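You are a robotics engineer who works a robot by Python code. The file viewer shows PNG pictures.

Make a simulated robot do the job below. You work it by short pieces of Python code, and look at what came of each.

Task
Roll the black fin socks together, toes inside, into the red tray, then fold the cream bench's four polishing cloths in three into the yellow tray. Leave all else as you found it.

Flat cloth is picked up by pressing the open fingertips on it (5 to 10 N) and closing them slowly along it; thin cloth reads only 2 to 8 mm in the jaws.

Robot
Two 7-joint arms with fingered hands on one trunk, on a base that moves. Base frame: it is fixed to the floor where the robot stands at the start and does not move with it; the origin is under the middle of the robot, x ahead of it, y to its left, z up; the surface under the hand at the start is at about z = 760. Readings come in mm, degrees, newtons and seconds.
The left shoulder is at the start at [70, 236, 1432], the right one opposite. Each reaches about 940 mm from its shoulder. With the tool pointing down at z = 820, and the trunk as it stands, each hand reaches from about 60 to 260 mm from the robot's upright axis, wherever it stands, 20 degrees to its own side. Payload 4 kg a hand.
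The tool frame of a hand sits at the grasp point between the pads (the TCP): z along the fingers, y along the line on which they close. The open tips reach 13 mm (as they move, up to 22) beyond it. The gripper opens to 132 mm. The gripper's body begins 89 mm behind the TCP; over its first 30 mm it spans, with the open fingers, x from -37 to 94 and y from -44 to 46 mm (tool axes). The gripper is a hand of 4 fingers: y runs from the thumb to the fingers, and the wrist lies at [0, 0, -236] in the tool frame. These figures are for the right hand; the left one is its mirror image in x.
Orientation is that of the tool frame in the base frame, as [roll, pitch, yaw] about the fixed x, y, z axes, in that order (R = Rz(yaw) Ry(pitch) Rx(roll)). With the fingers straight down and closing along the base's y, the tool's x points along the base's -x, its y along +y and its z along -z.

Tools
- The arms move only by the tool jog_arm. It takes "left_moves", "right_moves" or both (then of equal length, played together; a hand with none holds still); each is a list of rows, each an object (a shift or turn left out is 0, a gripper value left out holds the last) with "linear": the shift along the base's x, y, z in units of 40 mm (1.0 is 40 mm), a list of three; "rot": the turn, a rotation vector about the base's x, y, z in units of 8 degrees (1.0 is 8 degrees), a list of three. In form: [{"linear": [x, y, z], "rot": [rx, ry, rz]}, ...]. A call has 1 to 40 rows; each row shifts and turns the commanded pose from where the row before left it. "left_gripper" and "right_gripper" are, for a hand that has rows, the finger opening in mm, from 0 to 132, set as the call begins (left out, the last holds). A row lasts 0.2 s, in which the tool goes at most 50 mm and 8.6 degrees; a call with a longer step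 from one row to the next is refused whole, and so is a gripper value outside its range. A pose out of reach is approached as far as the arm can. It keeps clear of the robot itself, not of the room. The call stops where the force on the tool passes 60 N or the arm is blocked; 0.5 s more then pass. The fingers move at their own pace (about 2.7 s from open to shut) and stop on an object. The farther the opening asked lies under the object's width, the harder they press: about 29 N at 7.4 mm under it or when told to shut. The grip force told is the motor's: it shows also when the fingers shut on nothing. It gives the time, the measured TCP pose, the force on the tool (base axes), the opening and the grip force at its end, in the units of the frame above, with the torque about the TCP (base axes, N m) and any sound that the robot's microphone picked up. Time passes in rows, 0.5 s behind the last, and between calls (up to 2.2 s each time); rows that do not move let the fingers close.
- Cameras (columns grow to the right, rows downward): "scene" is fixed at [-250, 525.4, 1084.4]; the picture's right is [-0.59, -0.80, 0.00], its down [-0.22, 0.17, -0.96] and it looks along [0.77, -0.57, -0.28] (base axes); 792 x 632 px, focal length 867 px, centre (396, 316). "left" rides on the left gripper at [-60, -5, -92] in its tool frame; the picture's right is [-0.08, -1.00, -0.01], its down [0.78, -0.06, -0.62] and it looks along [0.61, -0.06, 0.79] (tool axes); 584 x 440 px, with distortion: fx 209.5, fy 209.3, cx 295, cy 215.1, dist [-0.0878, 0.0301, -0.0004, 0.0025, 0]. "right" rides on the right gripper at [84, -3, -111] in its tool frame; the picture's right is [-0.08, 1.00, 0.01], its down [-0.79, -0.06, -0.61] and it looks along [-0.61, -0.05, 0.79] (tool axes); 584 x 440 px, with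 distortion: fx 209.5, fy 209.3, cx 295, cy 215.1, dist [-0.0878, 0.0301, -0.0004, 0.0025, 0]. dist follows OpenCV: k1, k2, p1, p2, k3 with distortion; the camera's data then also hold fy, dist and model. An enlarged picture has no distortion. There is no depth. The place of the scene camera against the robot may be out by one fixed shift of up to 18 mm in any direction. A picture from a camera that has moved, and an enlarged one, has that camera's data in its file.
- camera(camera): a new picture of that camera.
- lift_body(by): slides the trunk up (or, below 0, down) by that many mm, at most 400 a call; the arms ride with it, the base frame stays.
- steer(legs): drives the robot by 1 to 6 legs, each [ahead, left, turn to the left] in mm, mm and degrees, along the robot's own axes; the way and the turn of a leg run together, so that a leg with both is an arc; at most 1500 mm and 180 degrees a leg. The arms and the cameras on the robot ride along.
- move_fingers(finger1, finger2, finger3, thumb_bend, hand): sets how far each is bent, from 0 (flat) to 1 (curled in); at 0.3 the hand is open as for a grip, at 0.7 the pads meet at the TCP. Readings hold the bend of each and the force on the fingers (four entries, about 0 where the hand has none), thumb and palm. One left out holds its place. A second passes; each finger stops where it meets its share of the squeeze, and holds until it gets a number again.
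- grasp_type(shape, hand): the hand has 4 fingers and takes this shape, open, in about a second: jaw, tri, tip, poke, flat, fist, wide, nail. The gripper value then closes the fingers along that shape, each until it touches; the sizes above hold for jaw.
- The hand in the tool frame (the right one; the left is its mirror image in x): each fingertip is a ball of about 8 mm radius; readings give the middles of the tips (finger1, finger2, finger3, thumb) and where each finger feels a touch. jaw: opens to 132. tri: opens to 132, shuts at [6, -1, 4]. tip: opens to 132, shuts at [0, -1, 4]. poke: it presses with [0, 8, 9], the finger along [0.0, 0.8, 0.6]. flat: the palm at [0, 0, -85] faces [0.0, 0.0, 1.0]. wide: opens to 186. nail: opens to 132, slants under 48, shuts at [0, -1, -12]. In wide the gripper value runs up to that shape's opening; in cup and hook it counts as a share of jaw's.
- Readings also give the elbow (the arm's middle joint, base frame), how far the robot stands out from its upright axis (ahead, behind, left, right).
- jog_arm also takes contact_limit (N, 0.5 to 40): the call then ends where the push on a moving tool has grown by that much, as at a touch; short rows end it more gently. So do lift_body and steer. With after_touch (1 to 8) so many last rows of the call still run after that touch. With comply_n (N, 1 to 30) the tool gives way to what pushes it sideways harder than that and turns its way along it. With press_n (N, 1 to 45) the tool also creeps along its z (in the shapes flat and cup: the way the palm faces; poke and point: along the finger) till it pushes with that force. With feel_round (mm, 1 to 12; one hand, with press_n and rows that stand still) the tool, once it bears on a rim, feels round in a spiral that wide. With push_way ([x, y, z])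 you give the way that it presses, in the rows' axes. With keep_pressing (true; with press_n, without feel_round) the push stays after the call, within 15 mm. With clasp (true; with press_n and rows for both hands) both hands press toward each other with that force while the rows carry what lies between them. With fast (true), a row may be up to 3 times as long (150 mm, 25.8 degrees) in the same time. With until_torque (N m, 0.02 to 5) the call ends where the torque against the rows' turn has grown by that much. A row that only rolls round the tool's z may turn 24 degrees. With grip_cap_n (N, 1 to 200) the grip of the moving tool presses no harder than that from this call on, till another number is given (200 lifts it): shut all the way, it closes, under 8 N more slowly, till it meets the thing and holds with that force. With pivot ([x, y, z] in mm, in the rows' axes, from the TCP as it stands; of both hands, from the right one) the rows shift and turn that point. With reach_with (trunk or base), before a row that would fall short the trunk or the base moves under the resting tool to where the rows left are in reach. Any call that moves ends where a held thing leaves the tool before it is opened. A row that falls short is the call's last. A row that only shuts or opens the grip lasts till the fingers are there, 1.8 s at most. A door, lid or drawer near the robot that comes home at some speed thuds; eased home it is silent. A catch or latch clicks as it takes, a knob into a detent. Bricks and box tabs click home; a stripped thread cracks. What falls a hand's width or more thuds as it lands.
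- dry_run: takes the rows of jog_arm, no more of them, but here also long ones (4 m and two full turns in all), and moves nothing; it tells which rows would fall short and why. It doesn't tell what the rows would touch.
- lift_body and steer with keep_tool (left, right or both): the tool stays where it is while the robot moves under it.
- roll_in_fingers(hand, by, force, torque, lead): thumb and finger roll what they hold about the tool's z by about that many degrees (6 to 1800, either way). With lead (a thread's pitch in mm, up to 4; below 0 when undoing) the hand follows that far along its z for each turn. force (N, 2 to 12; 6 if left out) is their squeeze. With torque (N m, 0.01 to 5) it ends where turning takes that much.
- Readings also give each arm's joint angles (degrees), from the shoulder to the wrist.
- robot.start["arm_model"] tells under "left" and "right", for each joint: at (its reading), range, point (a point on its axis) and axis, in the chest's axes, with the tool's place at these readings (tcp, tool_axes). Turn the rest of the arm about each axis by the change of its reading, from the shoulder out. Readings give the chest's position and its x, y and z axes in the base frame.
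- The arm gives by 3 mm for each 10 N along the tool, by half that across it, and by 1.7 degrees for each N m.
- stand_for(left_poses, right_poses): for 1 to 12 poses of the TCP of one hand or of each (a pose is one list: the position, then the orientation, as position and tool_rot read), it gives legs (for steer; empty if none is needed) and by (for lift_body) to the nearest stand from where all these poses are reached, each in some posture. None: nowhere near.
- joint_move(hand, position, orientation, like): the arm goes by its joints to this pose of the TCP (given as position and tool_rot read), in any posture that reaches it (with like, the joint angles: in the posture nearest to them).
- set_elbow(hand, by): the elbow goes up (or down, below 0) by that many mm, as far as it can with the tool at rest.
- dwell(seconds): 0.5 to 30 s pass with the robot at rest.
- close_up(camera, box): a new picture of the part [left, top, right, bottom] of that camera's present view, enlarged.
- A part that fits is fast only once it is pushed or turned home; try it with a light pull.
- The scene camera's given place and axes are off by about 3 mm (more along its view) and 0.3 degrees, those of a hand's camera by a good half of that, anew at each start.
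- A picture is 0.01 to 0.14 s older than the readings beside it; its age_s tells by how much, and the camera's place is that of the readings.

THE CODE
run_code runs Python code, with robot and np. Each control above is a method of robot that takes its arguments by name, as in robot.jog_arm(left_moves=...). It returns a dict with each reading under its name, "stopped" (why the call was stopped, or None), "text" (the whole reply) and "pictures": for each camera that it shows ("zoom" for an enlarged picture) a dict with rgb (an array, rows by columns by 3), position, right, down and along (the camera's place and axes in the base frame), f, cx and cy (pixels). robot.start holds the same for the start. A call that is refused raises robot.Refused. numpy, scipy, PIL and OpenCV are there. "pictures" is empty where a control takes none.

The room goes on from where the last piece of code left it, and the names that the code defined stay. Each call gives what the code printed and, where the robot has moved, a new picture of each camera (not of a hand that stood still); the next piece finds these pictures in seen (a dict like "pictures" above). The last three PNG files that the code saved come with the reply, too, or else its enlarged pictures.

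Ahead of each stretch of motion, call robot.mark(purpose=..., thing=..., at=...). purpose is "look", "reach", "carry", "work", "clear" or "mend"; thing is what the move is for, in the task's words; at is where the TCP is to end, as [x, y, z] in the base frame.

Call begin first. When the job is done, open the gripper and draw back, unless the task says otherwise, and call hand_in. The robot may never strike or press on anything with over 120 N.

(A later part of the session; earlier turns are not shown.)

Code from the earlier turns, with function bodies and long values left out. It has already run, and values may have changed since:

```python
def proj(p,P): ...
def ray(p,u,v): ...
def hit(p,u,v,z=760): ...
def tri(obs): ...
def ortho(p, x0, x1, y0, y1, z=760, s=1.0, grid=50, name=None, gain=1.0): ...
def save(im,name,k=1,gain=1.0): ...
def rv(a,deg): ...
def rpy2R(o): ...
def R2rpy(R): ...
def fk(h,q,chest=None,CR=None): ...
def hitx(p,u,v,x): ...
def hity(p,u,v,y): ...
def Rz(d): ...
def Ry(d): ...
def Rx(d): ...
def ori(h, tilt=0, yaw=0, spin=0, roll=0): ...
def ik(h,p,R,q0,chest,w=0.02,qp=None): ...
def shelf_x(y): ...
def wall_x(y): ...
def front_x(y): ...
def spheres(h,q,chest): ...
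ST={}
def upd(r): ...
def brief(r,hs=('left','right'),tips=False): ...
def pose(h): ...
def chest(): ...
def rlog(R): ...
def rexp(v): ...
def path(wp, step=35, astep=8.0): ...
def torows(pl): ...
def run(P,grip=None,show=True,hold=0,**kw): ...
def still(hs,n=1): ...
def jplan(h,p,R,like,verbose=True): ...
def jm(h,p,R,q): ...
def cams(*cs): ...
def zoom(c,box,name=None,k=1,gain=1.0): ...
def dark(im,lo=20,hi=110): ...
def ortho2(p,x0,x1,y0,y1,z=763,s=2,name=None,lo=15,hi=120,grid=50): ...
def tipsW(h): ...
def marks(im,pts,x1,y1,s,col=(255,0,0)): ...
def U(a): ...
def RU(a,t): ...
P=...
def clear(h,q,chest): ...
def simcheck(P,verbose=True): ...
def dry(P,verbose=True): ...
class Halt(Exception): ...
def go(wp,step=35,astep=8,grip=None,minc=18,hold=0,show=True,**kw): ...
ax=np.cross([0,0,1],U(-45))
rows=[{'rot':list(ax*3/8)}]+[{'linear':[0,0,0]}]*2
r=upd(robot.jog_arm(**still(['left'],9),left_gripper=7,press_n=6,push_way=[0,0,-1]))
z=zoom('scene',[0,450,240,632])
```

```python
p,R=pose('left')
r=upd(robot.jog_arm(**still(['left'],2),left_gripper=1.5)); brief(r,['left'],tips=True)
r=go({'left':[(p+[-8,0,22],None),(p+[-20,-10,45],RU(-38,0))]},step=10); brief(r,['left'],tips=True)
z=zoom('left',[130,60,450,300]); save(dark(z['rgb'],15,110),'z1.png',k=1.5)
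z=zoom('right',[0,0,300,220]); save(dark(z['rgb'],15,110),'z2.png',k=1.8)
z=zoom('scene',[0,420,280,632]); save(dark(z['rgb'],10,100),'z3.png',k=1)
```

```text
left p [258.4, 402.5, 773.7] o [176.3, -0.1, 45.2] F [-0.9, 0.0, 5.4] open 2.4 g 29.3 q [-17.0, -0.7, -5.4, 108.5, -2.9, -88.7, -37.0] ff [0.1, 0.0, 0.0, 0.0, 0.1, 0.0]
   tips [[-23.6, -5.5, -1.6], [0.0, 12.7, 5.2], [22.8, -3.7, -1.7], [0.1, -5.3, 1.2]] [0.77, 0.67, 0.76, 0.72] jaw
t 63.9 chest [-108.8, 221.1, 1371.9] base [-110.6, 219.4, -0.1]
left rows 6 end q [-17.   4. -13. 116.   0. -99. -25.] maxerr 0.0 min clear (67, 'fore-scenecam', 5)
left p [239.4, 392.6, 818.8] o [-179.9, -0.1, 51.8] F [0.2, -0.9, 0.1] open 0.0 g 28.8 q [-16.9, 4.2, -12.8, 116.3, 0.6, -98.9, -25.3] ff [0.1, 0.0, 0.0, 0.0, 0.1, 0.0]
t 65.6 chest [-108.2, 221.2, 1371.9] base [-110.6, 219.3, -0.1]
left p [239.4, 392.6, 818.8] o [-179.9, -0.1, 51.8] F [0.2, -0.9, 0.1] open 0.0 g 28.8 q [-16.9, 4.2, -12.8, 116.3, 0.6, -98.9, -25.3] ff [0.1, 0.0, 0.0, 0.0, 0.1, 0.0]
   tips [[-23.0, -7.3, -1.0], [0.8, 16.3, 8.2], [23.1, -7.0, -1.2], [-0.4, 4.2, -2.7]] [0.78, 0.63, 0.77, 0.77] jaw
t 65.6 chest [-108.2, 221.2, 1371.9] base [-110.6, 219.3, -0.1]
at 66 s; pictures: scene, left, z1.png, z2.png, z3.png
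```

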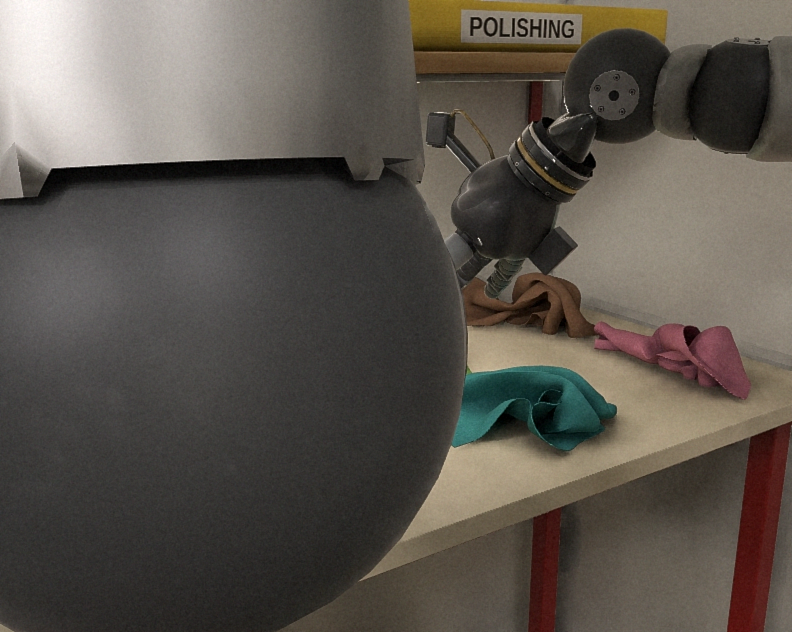

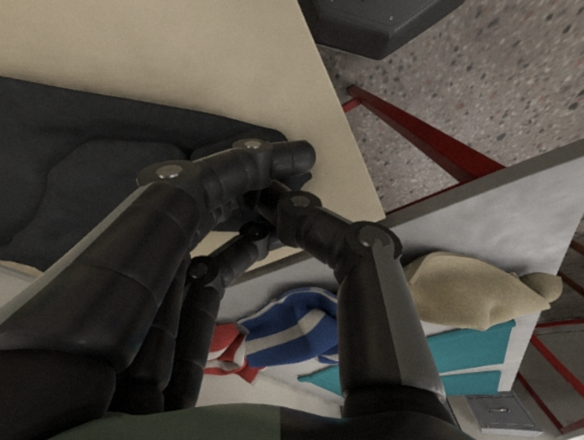

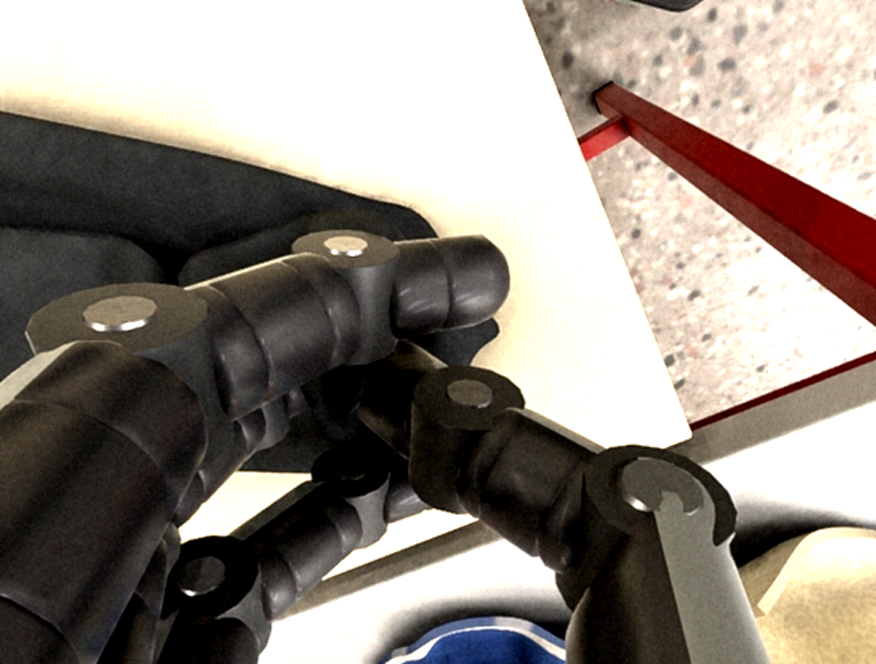

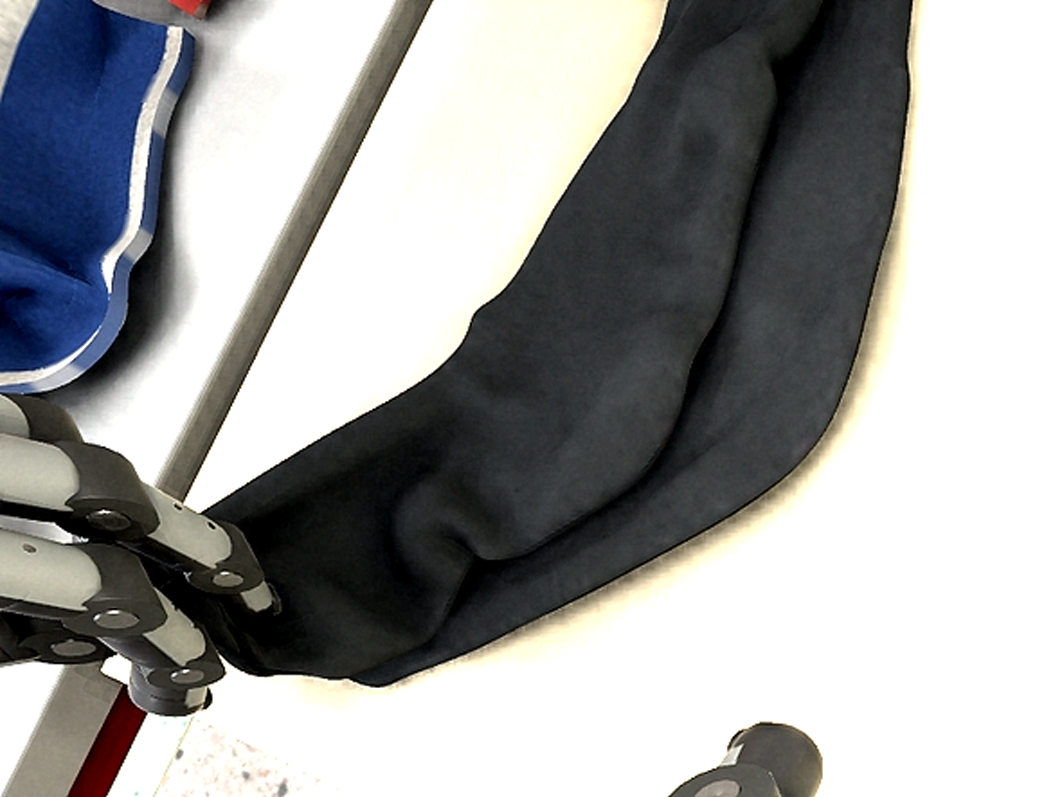

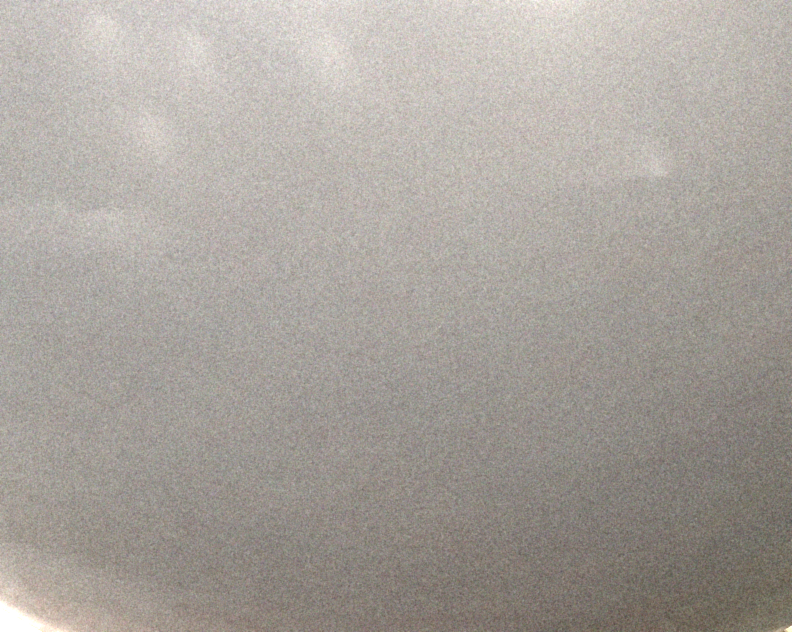

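```python
C=cams('right','left')
a=ortho2(C['right'],180,640,180,500,z=764); b=ortho2(C['left'],180,640,180,500,z=763)
save(np.hstack([a,b]),'a.png')
```

```text
at 66 s; pictures: a.png
```

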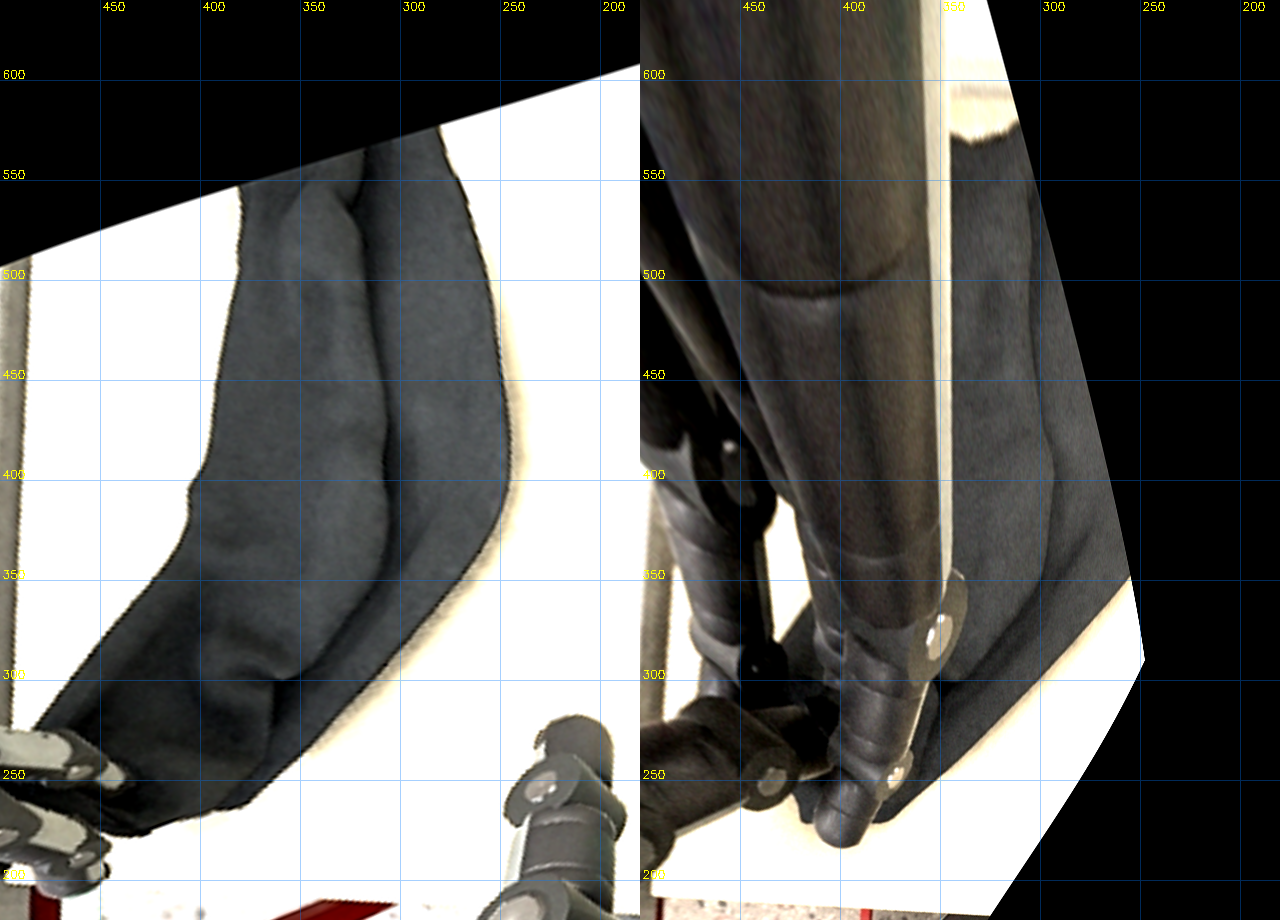

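```python
robot.mark(purpose='mend',thing='upper black sock, heel onto its mate',at=[232,275,845])
r=go({'left':[([238,360,850],RU(-25,0)),([232,280,848],RU(-5,0))]},step=18)
C=cams('right','left')
a=ortho2(C['right'],180,640,180,500,z=764); b=ortho2(C['left'],180,640,180,500,z=763)
save(np.hstack([a,b]),'a.png')
```

```text
left rows 8 end q [  -7.    8.  -37.  115.   10. -105.   23.] maxerr 0.0 min clear (71, 'fore-scenecam', 1)
left p [231.4, 279.5, 847.3] o [-179.8, 0.3, 85.0] F [0.1, -0.5, 0.4] open 0.0 g 29.2 q [-7.0, 8.1, -36.8, 114.9, 10.4, -104.6, 22.4] ff [0.1, 0.0, 0.1, 0.0, 0.0, 0.0]
t 68.2 chest [-108.0, 220.9, 1371.9] base [-110.6, 219.3, -0.2]
at 68 s; pictures: scene, left, a.png
```

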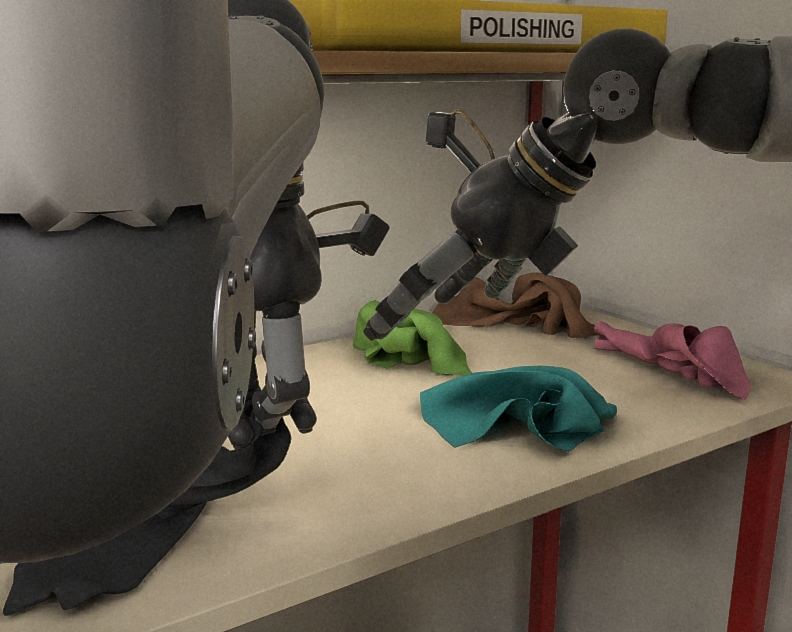

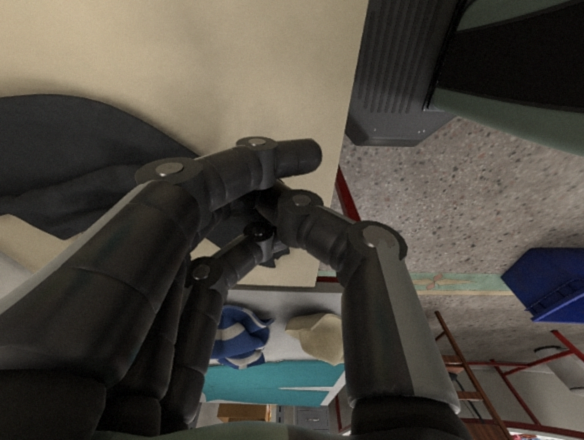

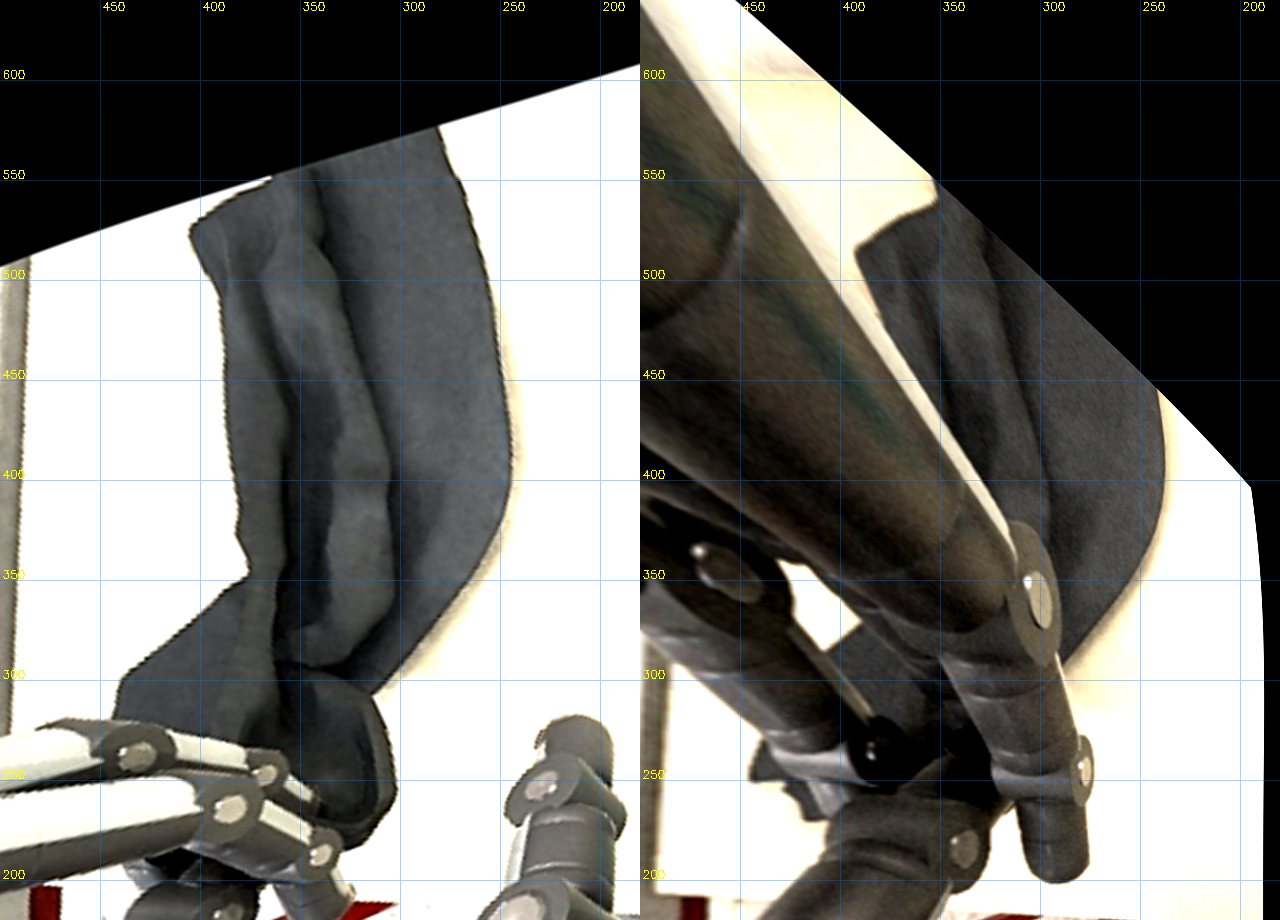

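```python
robot.mark(purpose='mend',thing='upper black sock cuff corner',at=[510,378,778])
r=upd(robot.lift_body(by=-50,keep_tool='both')); brief(r)
r=go({'left':[([245,350,848],RU(-40,3)),([250,410,845],RU(-72,3))],'right':[([350,160,870],ori('right',44,25)),([440,290,830],ori('right',45,25))]},step=30,grip={'right':40})
C=cams('right','left')
a=ortho2(C['right'],180,640,180,500,z=764); b=ortho2(C['left'],180,640,180,500,z=763)
save(np.hstack([a,b]),'a.png')
```

```text
left p [231.8, 280.0, 847.5] o [-179.9, 0.3, 84.9] F [0.3, -0.4, 0.4] open 0.0 g 29.2 q [-4.4, 8.4, -37.8, 121.3, 11.0, -113.0, 23.3] ff [0.0, 0.0, 0.0, 0.0, 0.1, 0.0]
right p [301.5, 101.9, 888.9] o [179.8, -41.8, 24.8] F [0.4, -0.3, 0.0] open 97.8 g 0.0 q [-26.9, 15.3, -10.2, 135.0, -25.1, -60.6, 111.6] ff [0.0, 0.0, 0.1, 0.2, 0.0, 0.1]
t 69.7 chest [-108.0, 220.9, 1321.6] base [-110.6, 219.3, -0.2]
left rows 11 end q [ -15.   -1.   -5.  126.    0. -110.  -68.] maxerr 0.0 min clear (94, 'wrist-shelf', 11)
right rows 11 end q [  3.   0. -40.  96.  16. -54.  90.] maxerr 0.0 min clear (46, 'cam-lamp', 7)
left p [249.4, 410.9, 845.2] o [177.0, 0.0, 18.2] F [0.5, -0.7, 0.4] open 0.0 g 28.8 q [-15.2, -1.3, -5.3, 126.7, 0.4, -110.4, -67.4] ff [0.0, 0.0, 0.1, 0.0, 0.0, 0.0]
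right p [439.2, 290.4, 829.5] o [-179.8, -44.8, 25.0] F [0.2, -0.1, -0.1] open 40.4 g 0.0 q [2.0, -0.9, -39.1, 96.4, 15.8, -53.5, 87.6] ff [0.0, 0.0, 0.1, 0.0, 0.0, 0.0]
t 72.6 chest [-107.4, 221.8, 1321.7] base [-110.6, 219.3, -0.2]
at 73 s; pictures: scene, right, left, a.png
```

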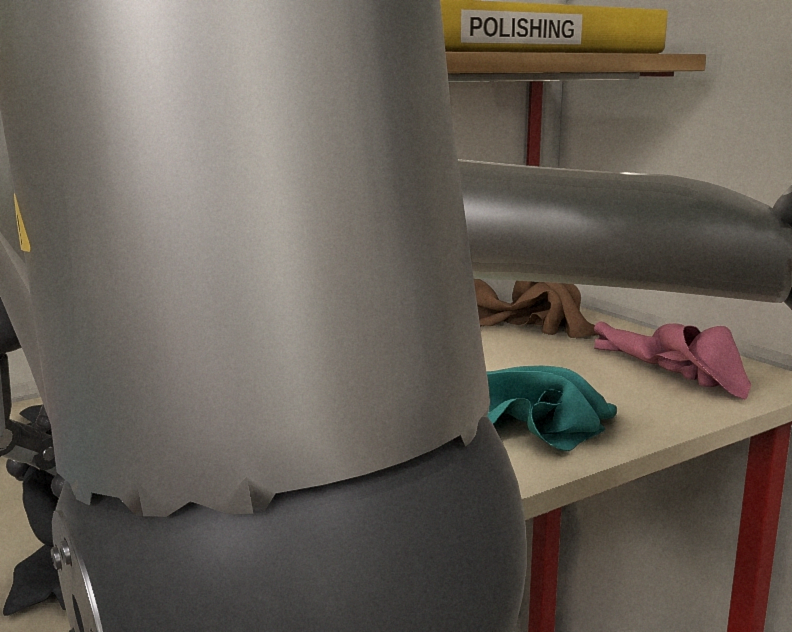

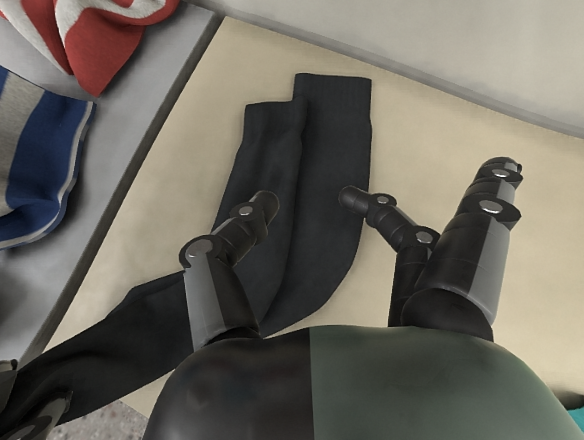

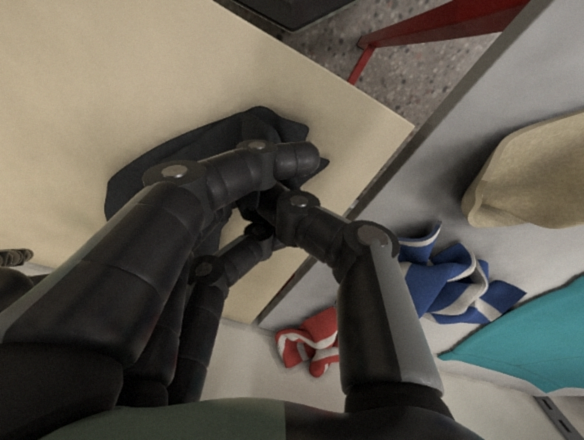

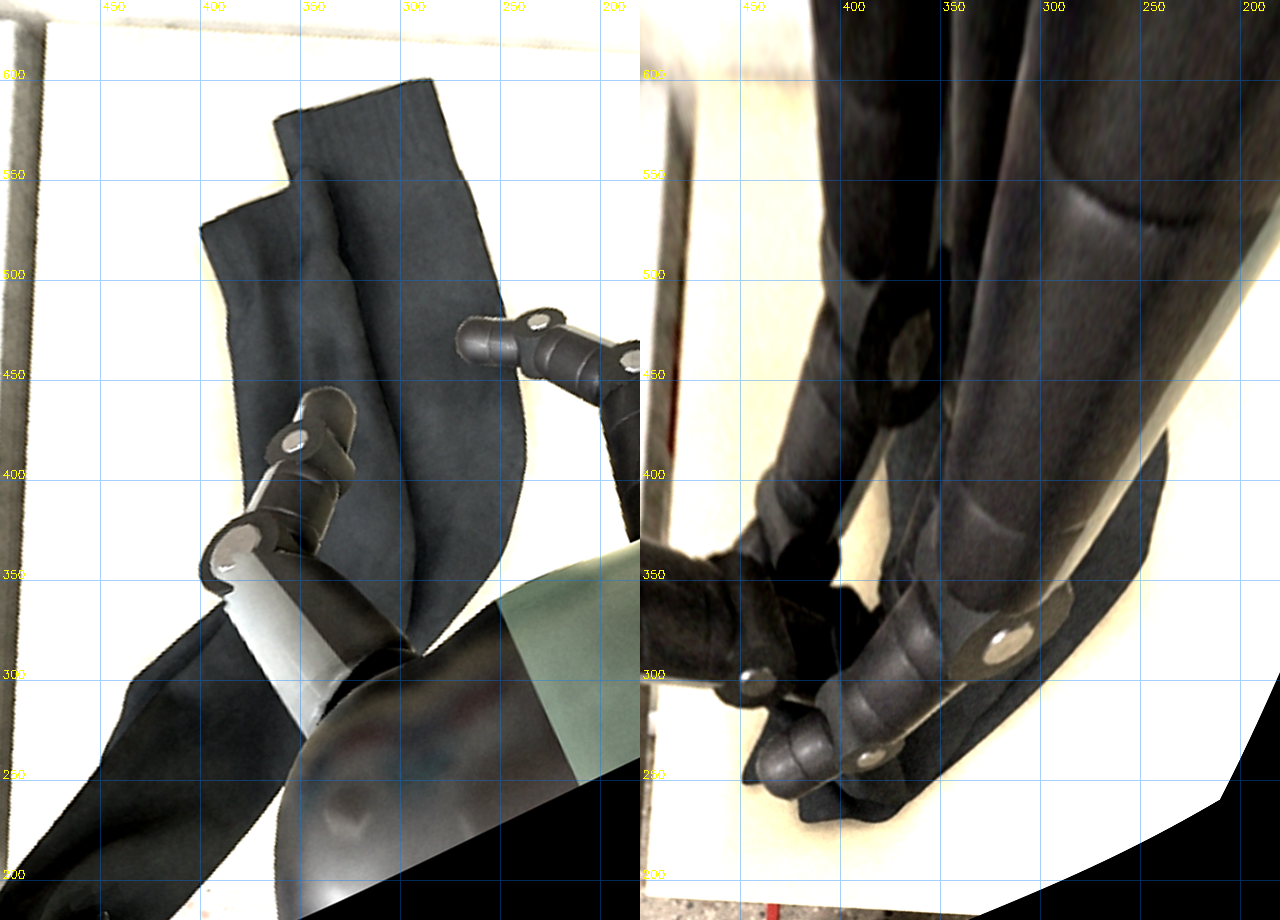

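```python
RR5=ori('right',36,22,roll=-1)
r=go({'right':[([495,350,805],ori('right',40,23)),([509,368,787],RR5)]},step=[22,10],grip={'right':27})
r=upd(robot.jog_arm(right_moves=[{'linear':[0,0,-3/40]}]*2+[{'linear':[0,0,0]}]*4,press_n=6,push_way=[0,0,-1])); brief(r,['right'],tips=True); print(tipsW('right'))
z=zoom('right',[160,80,460,330]); save(dark(z['rgb'],15,110),'z1.png',k=1.5)
```

```text
right rows 7 end q [ 20. -16. -39.  62.  19. -52.  91.] maxerr 0.0 min clear (36, 'wrist-lamp', 5)
right p [508.9, 368.2, 786.7] o [178.8, -36.5, 22.6] F [0.1, -0.3, 0.0] open 28.1 g 0.0 q [26.4, -8.3, -51.4, 63.5, 6.9, -55.1, 115.5] ff [0.1, 0.0, 0.0, 0.1, 0.1, 0.0]
t 75.2 chest [-106.6, 222.5, 1321.6] base [-110.6, 219.3, -0.2]
right p [509.2, 369.2, 776.8] o [179.1, -36.7, 22.5] F [-1.1, -0.5, 6.0] open 27.7 g 0.0 q [26.4, -8.9, -51.2, 61.2, 6.9, -52.8, 115.4] ff [0.0, 0.0, 0.0, 0.0, 5.0, 0.1]
   tips [[22.7, 98.6, -7.3], [0.9, 21.9, 5.3], [-23.3, 103.4, -12.8], [0.3, -22.5, 2.8]] [0.05, 0.62, 0.01, 0.62] tip
t 76.8 chest [-107.5, 222.1, 1321.7] base [-110.6, 219.3, -0.2]
[[558.8 283.2 797.5]
 [521.  350.3 773.4]
 [523.5 263.4 774.4]
 [502.6 390.8 774.5]]
at 77 s; pictures: scene, right, z1.png
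```

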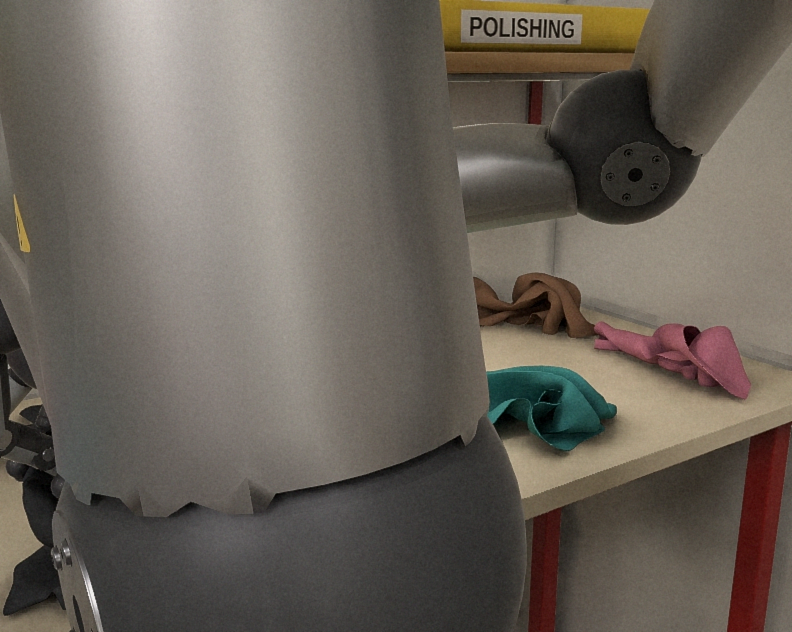

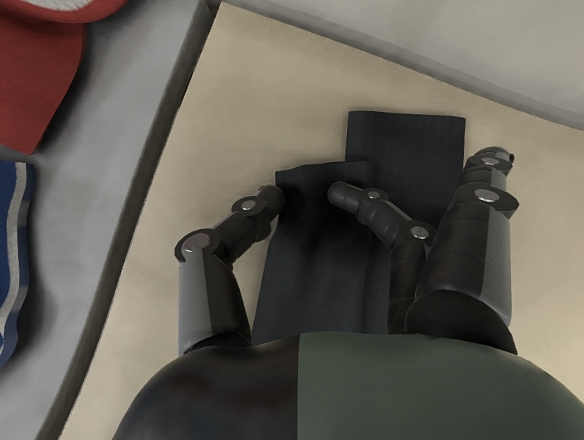

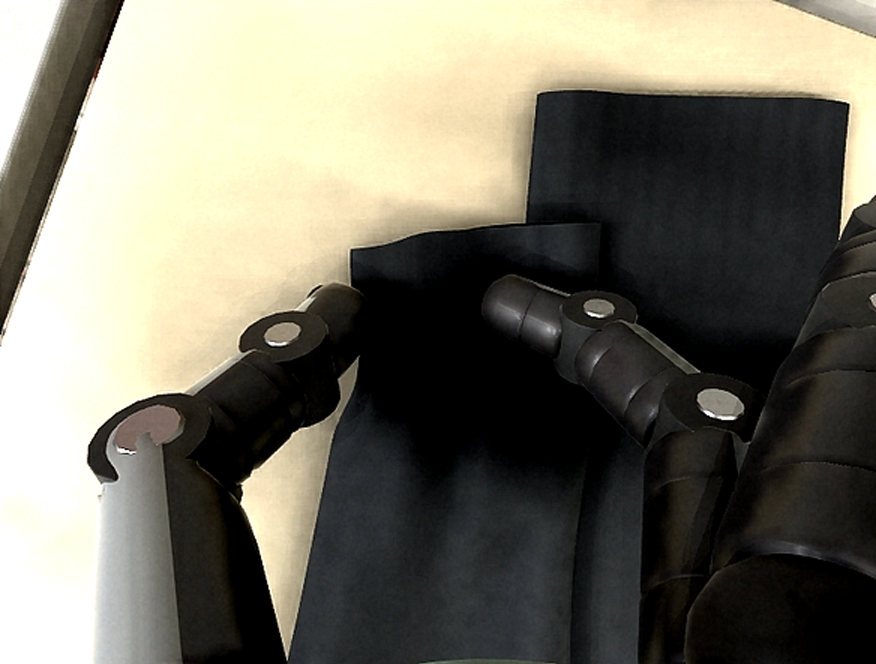

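```python
r=upd(robot.jog_arm(**still(['right'],7),right_gripper=0,press_n=7,push_way=[0,0,-1])); brief(r,['right'],tips=True)
pl,Rl=pose('left'); pr,Rr=pose('right')
r=go({'left':[(pl+[-6,0,5],None),([232,405,870],None)],'right':[(pr+[0,0,14],ori('right',39,21,roll=-3)),([512,362,835],ori('right',58,18))]},step=[7,20])
z=zoom('right',[100,40,500,340]); save(dark(z['rgb'],15,130),'z1.png',k=1.5)
```

```text
right p [510.0, 369.9, 777.4] o [179.1, -36.9, 22.5] F [-0.7, 0.7, 7.0] open 0.0 g 29.2 q [26.5, -8.9, -51.2, 61.0, 7.0, -52.7, 115.4] ff [0.0, 0.0, 0.0, 0.0, 3.5, 0.1]
   tips [[22.7, 98.6, -7.3], [-0.5, 6.0, 5.7], [-23.6, 97.6, -8.7], [0.2, -11.3, 4.7]] [0.05, 0.71, 0.06, 0.7] tip
t 78.8 chest [-107.6, 222.3, 1321.7] base [-110.6, 219.3, -0.2]
left rows 5 end q [ -17.   -1.   -7.  132.    0. -114.  -65.] maxerr 0.2 min clear (97, 'wrist-shelf', 1)
right rows 5 end q [ 24.  -1. -65.  73.  29. -40. 115.] maxerr 0.0 min clear (43, 'wrist-lamp', 2)
left p [232.2, 404.2, 870.0] o [176.9, 0.0, 18.3] F [0.4, -0.8, 0.2] open 0.0 g 29.6 q [-16.7, -0.7, -7.1, 132.2, -0.1, -114.2, -65.0] ff [0.0, 0.0, 0.0, 0.0, 0.0, 0.0]
right p [511.1, 360.5, 830.8] o [179.7, -57.4, 18.1] F [-0.2, -0.1, -0.1] open 0.0 g 12.6 q [24.2, -0.5, -66.1, 72.8, 28.9, -41.0, 116.3] ff [0.0, 0.0, 0.0, 0.1, 0.0, 0.0]
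t 81.3 chest [-106.5, 222.3, 1321.5] base [-110.6, 219.3, -0.2]
at 81 s; pictures: scene, right, left, z1.png
```

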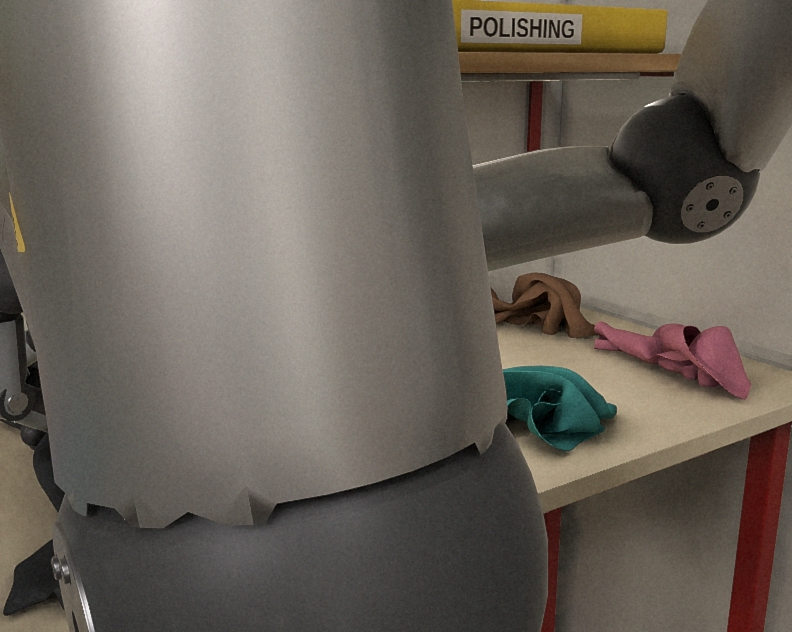

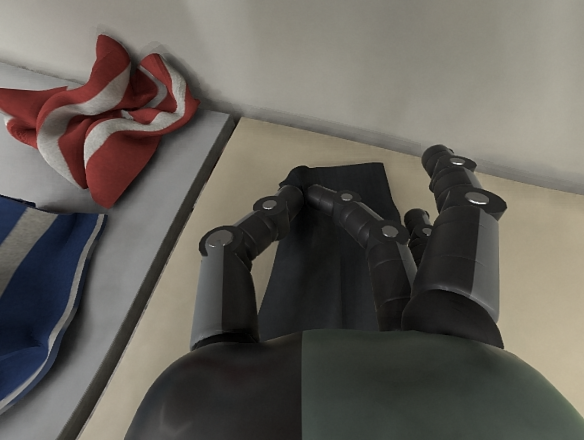

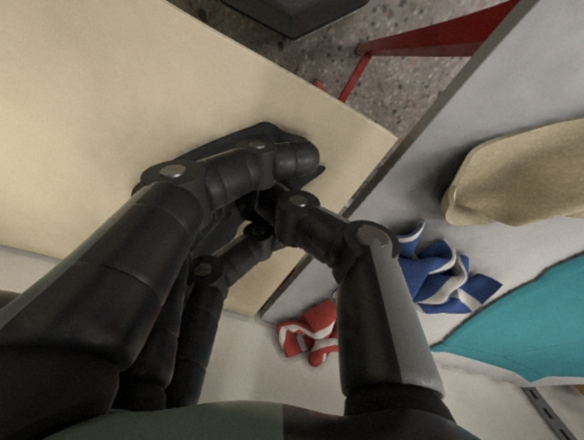

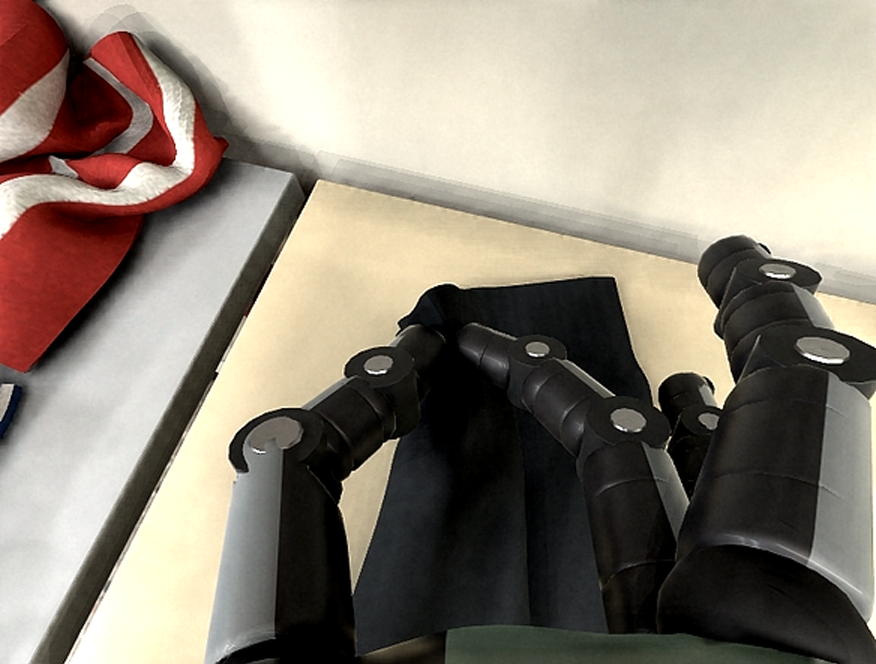

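```python
RLt=Ry(-22)@RU(-72,0)
RRt=ori('right',76,10)
r=go({'left':[([232,395,908],RLt),([264,268,908],RLt)],'right':[([520,335,903],RRt),([553,205,903],RRt)]},step=[18,22])
z=zoom('right',[100,40,500,340]); save(dark(z['rgb'],15,130),'z1.png',k=1.5)
z=zoom('scene',[0,330,420,632]); save(dark(z['rgb'],10,130),'z2.png',k=1.2)
```

```text
left rows 12 end q [ -14.  -16.  -14.  129.  -77. -112.    6.] maxerr 5.3 min clear (38, 'fore-scenecam', 4)
right rows 12 end q [ 24.  18. -68.  87.  42. -29. 119.] maxerr 0.0 min clear (24, 'cam-lamp', 5)
left hand would fall short: row 5 (row 5: joint 4 at its end (1 is at the shoulder); short by 4.0 mm and 2.0 degrees; the last pose is in reach with the trunk moved by -150.0 mm; with reach_with the robot looks for a place from which the rows are in reach)
Traceback (most recent call last):
  File "code40", line 4, in <module>
    r=go({'left':[([232,395,908],RLt),([264,268,908],RLt)],'right':[([520,335,903],RRt),([553,205,903],RRt)]},step=[18,22])
  File "code32", line 42, in go
    if not dry(P): raise Halt('reach')
                   ^^^^^^^^^^^^^^^^^^^
Halt: reach
at 81 s; pictures: scene
```

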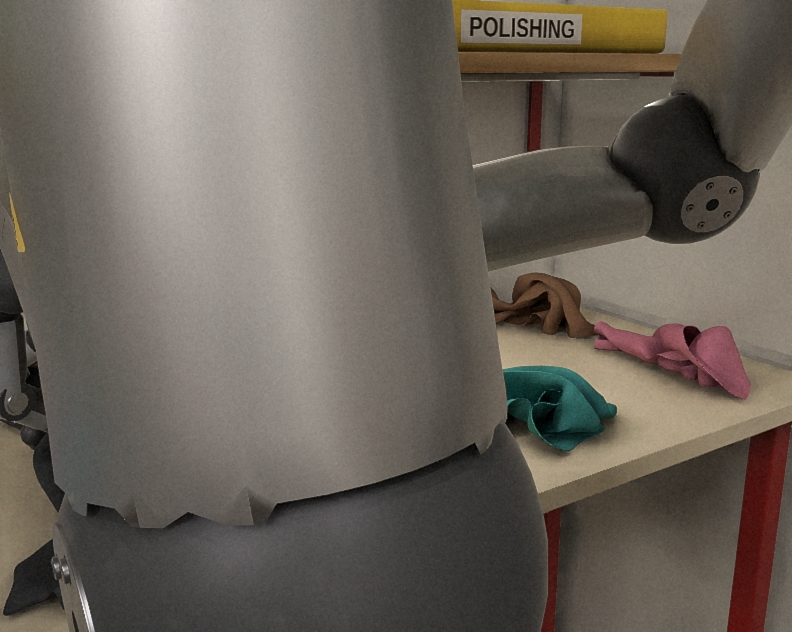

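```python
r=upd(robot.lift_body(by=35)); brief(r)
RLt=Ry(-12)@RU(-72,0)
r=go({'left':[([250,370,908],RLt),([266,268,908],RLt)],'right':[([535,315,900],RRt),([555,205,900],RRt)]},step=[18,22])
z=zoom('right',[100,40,500,340]); save(dark(z['rgb'],15,130),'z1.png',k=1.5)
z=zoom('scene',[0,330,420,632]); save(dark(z['rgb'],10,130),'z2.png',k=1.2)
```

```text
left p [232.1, 404.0, 904.6] o [176.9, 0.0, 18.3] F [0.6, -0.7, 0.1] open 0.0 g 28.8 q [-16.8, -1.0, -7.0, 132.2, -0.5, -114.2, -64.8] ff [0.0, 0.0, 0.0, 0.1, 0.0, 0.0]
right p [511.2, 361.2, 865.3] o [179.8, -57.3, 18.1] F [0.3, -0.1, -0.1] open 0.0 g 12.9 q [24.3, -0.5, -66.2, 72.7, 28.9, -41.0, 116.4] ff [0.0, 0.1, 0.1, 0.1, 0.0, 0.0]
t 82.4 chest [-106.5, 222.4, 1356.4] base [-110.6, 219.3, -0.2]
left rows 10 end q [  -4.    8.  -37.  124.  -10. -107.  -25.] maxerr 0.1 min clear (65, 'fore-scenecam', 4)
right rows 10 end q [ 23.  16. -68.  79.  41. -24. 122.] maxerr 0.0 min clear (27, 'cam-lamp', 4)
left p [265.9, 267.6, 909.2] o [176.3, -11.2, 18.4] F [0.4, -1.1, 0.3] open 0.0 g 28.8 q [-3.9, 7.9, -36.2, 124.6, -10.5, -107.6, -25.0] ff [0.0, 0.0, 0.0, 0.1, 0.1, 0.1]
right p [555.0, 204.5, 900.8] o [179.4, -76.2, 10.6] F [0.0, 0.0, 0.4] open 0.0 g 13.0 q [22.5, 15.7, -67.4, 79.3, 41.7, -23.3, 120.7] ff [0.0, 0.1, 0.0, 0.0, 0.0, 0.0]
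t 85.6 chest [-106.3, 221.1, 1356.9] base [-110.6, 219.3, -0.2]
at 86 s; pictures: scene, right, left, z1.png, z2.png
```

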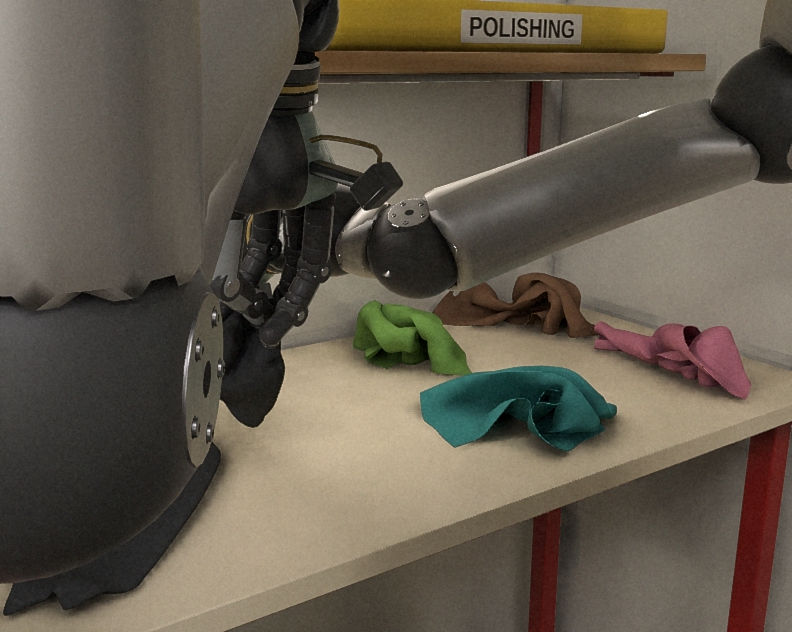

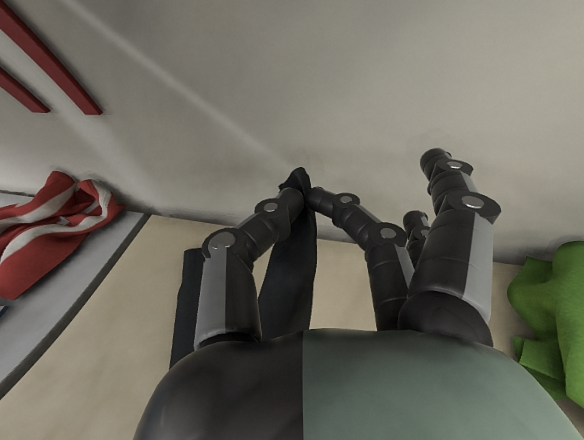

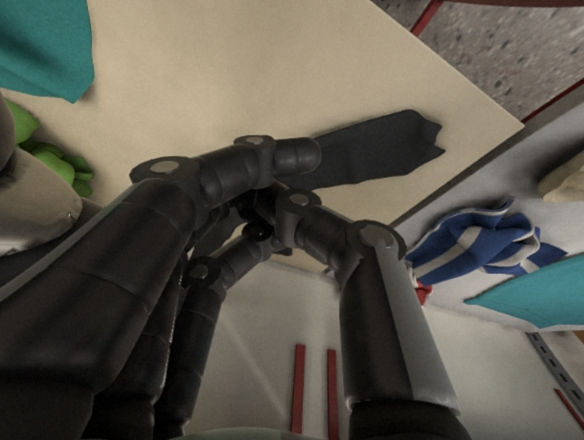

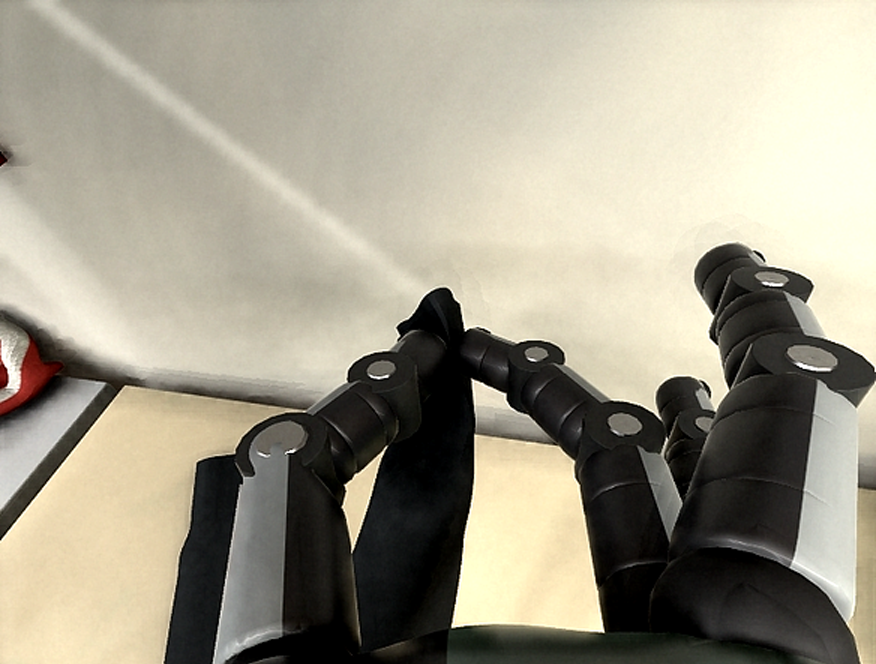

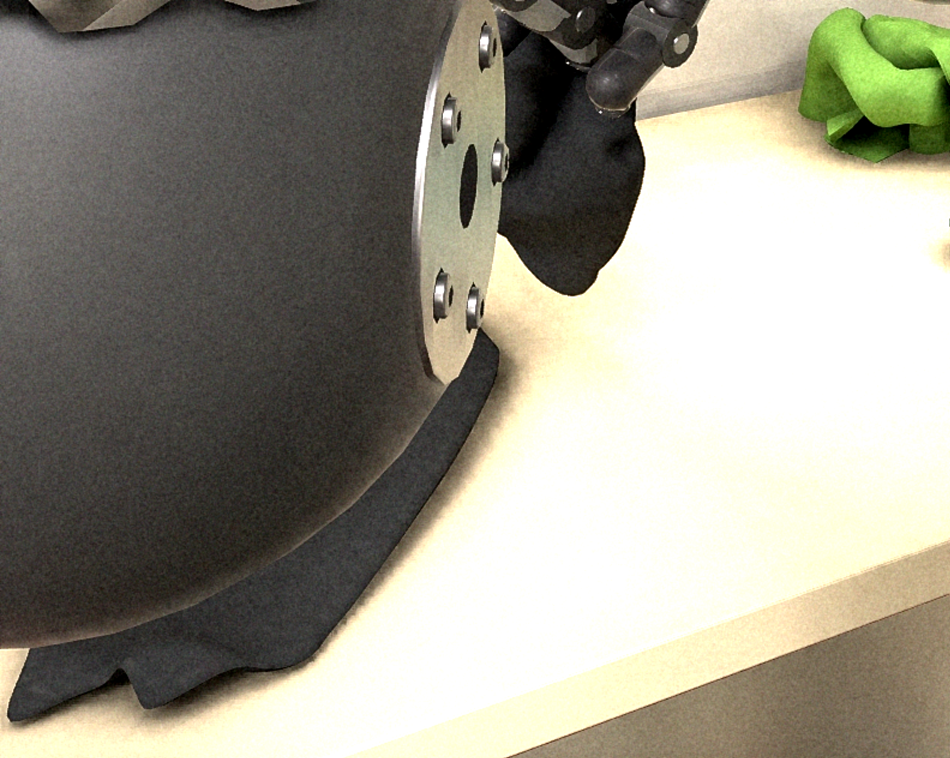

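```python
robot.mark(purpose='carry',thing='upper black sock onto its mate',at=[272,392,788])
Lw=[([268,277,886],RLt),([270,318,866],Ry(-8)@RU(-70,0)),([271,360,832],Ry(-4)@RU(-68,0)),([272,385,802],RU(-66,0)),([273,392,790],RU(-66,0))]
Rw=[([558,214,880],ori('right',70,11)),([563,254,862],ori('right',62,13)),([567,296,830],ori('right',52,15)),([570,320,802],ori('right',44,16,roll=-3)),([571,327,788],ori('right',42,16,roll=-4))]
r=go({'left':Lw,'right':Rw},step=[14,16,16,14,8],minc=15)
C=cams('right','left')
a=ortho2(C['right'],180,640,180,500,z=766); b=ortho2(C['left'],180,640,180,500,z=766)
save(np.hstack([a,b]),'a.png')
```

```text
left rows 14 end q [-12.   1.  -9. 110.  -8. -97. -50.] maxerr 0.0 min clear (72, 'wrist-shelf', 12)
right rows 14 end q [ 35.  -9. -58.  45.   9. -42. 127.] maxerr 0.0 min clear (32, 'cam-lamp', 1)
left p [273.5, 392.1, 789.4] o [179.7, -0.5, 23.7] F [0.6, -0.8, 0.8] open 0.0 g 28.4 q [-12.5, 1.1, -9.0, 110.0, -7.8, -96.9, -49.4] ff [0.1, 0.1, 0.0, 0.0, 0.1, 0.0]
right p [570.7, 327.7, 788.0] o [174.9, -41.9, 19.1] F [0.3, 0.0, -0.2] open 0.0 g 13.1 q [34.4, -8.7, -57.9, 45.8, 9.1, -42.3, 126.3] ff [0.1, 0.0, 0.0, 0.1, 0.0, 0.1]
t 89.3 chest [-106.0, 222.2, 1356.8] base [-110.6, 219.3, -0.2]
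at 89 s; pictures: scene, right, left, a.png
```

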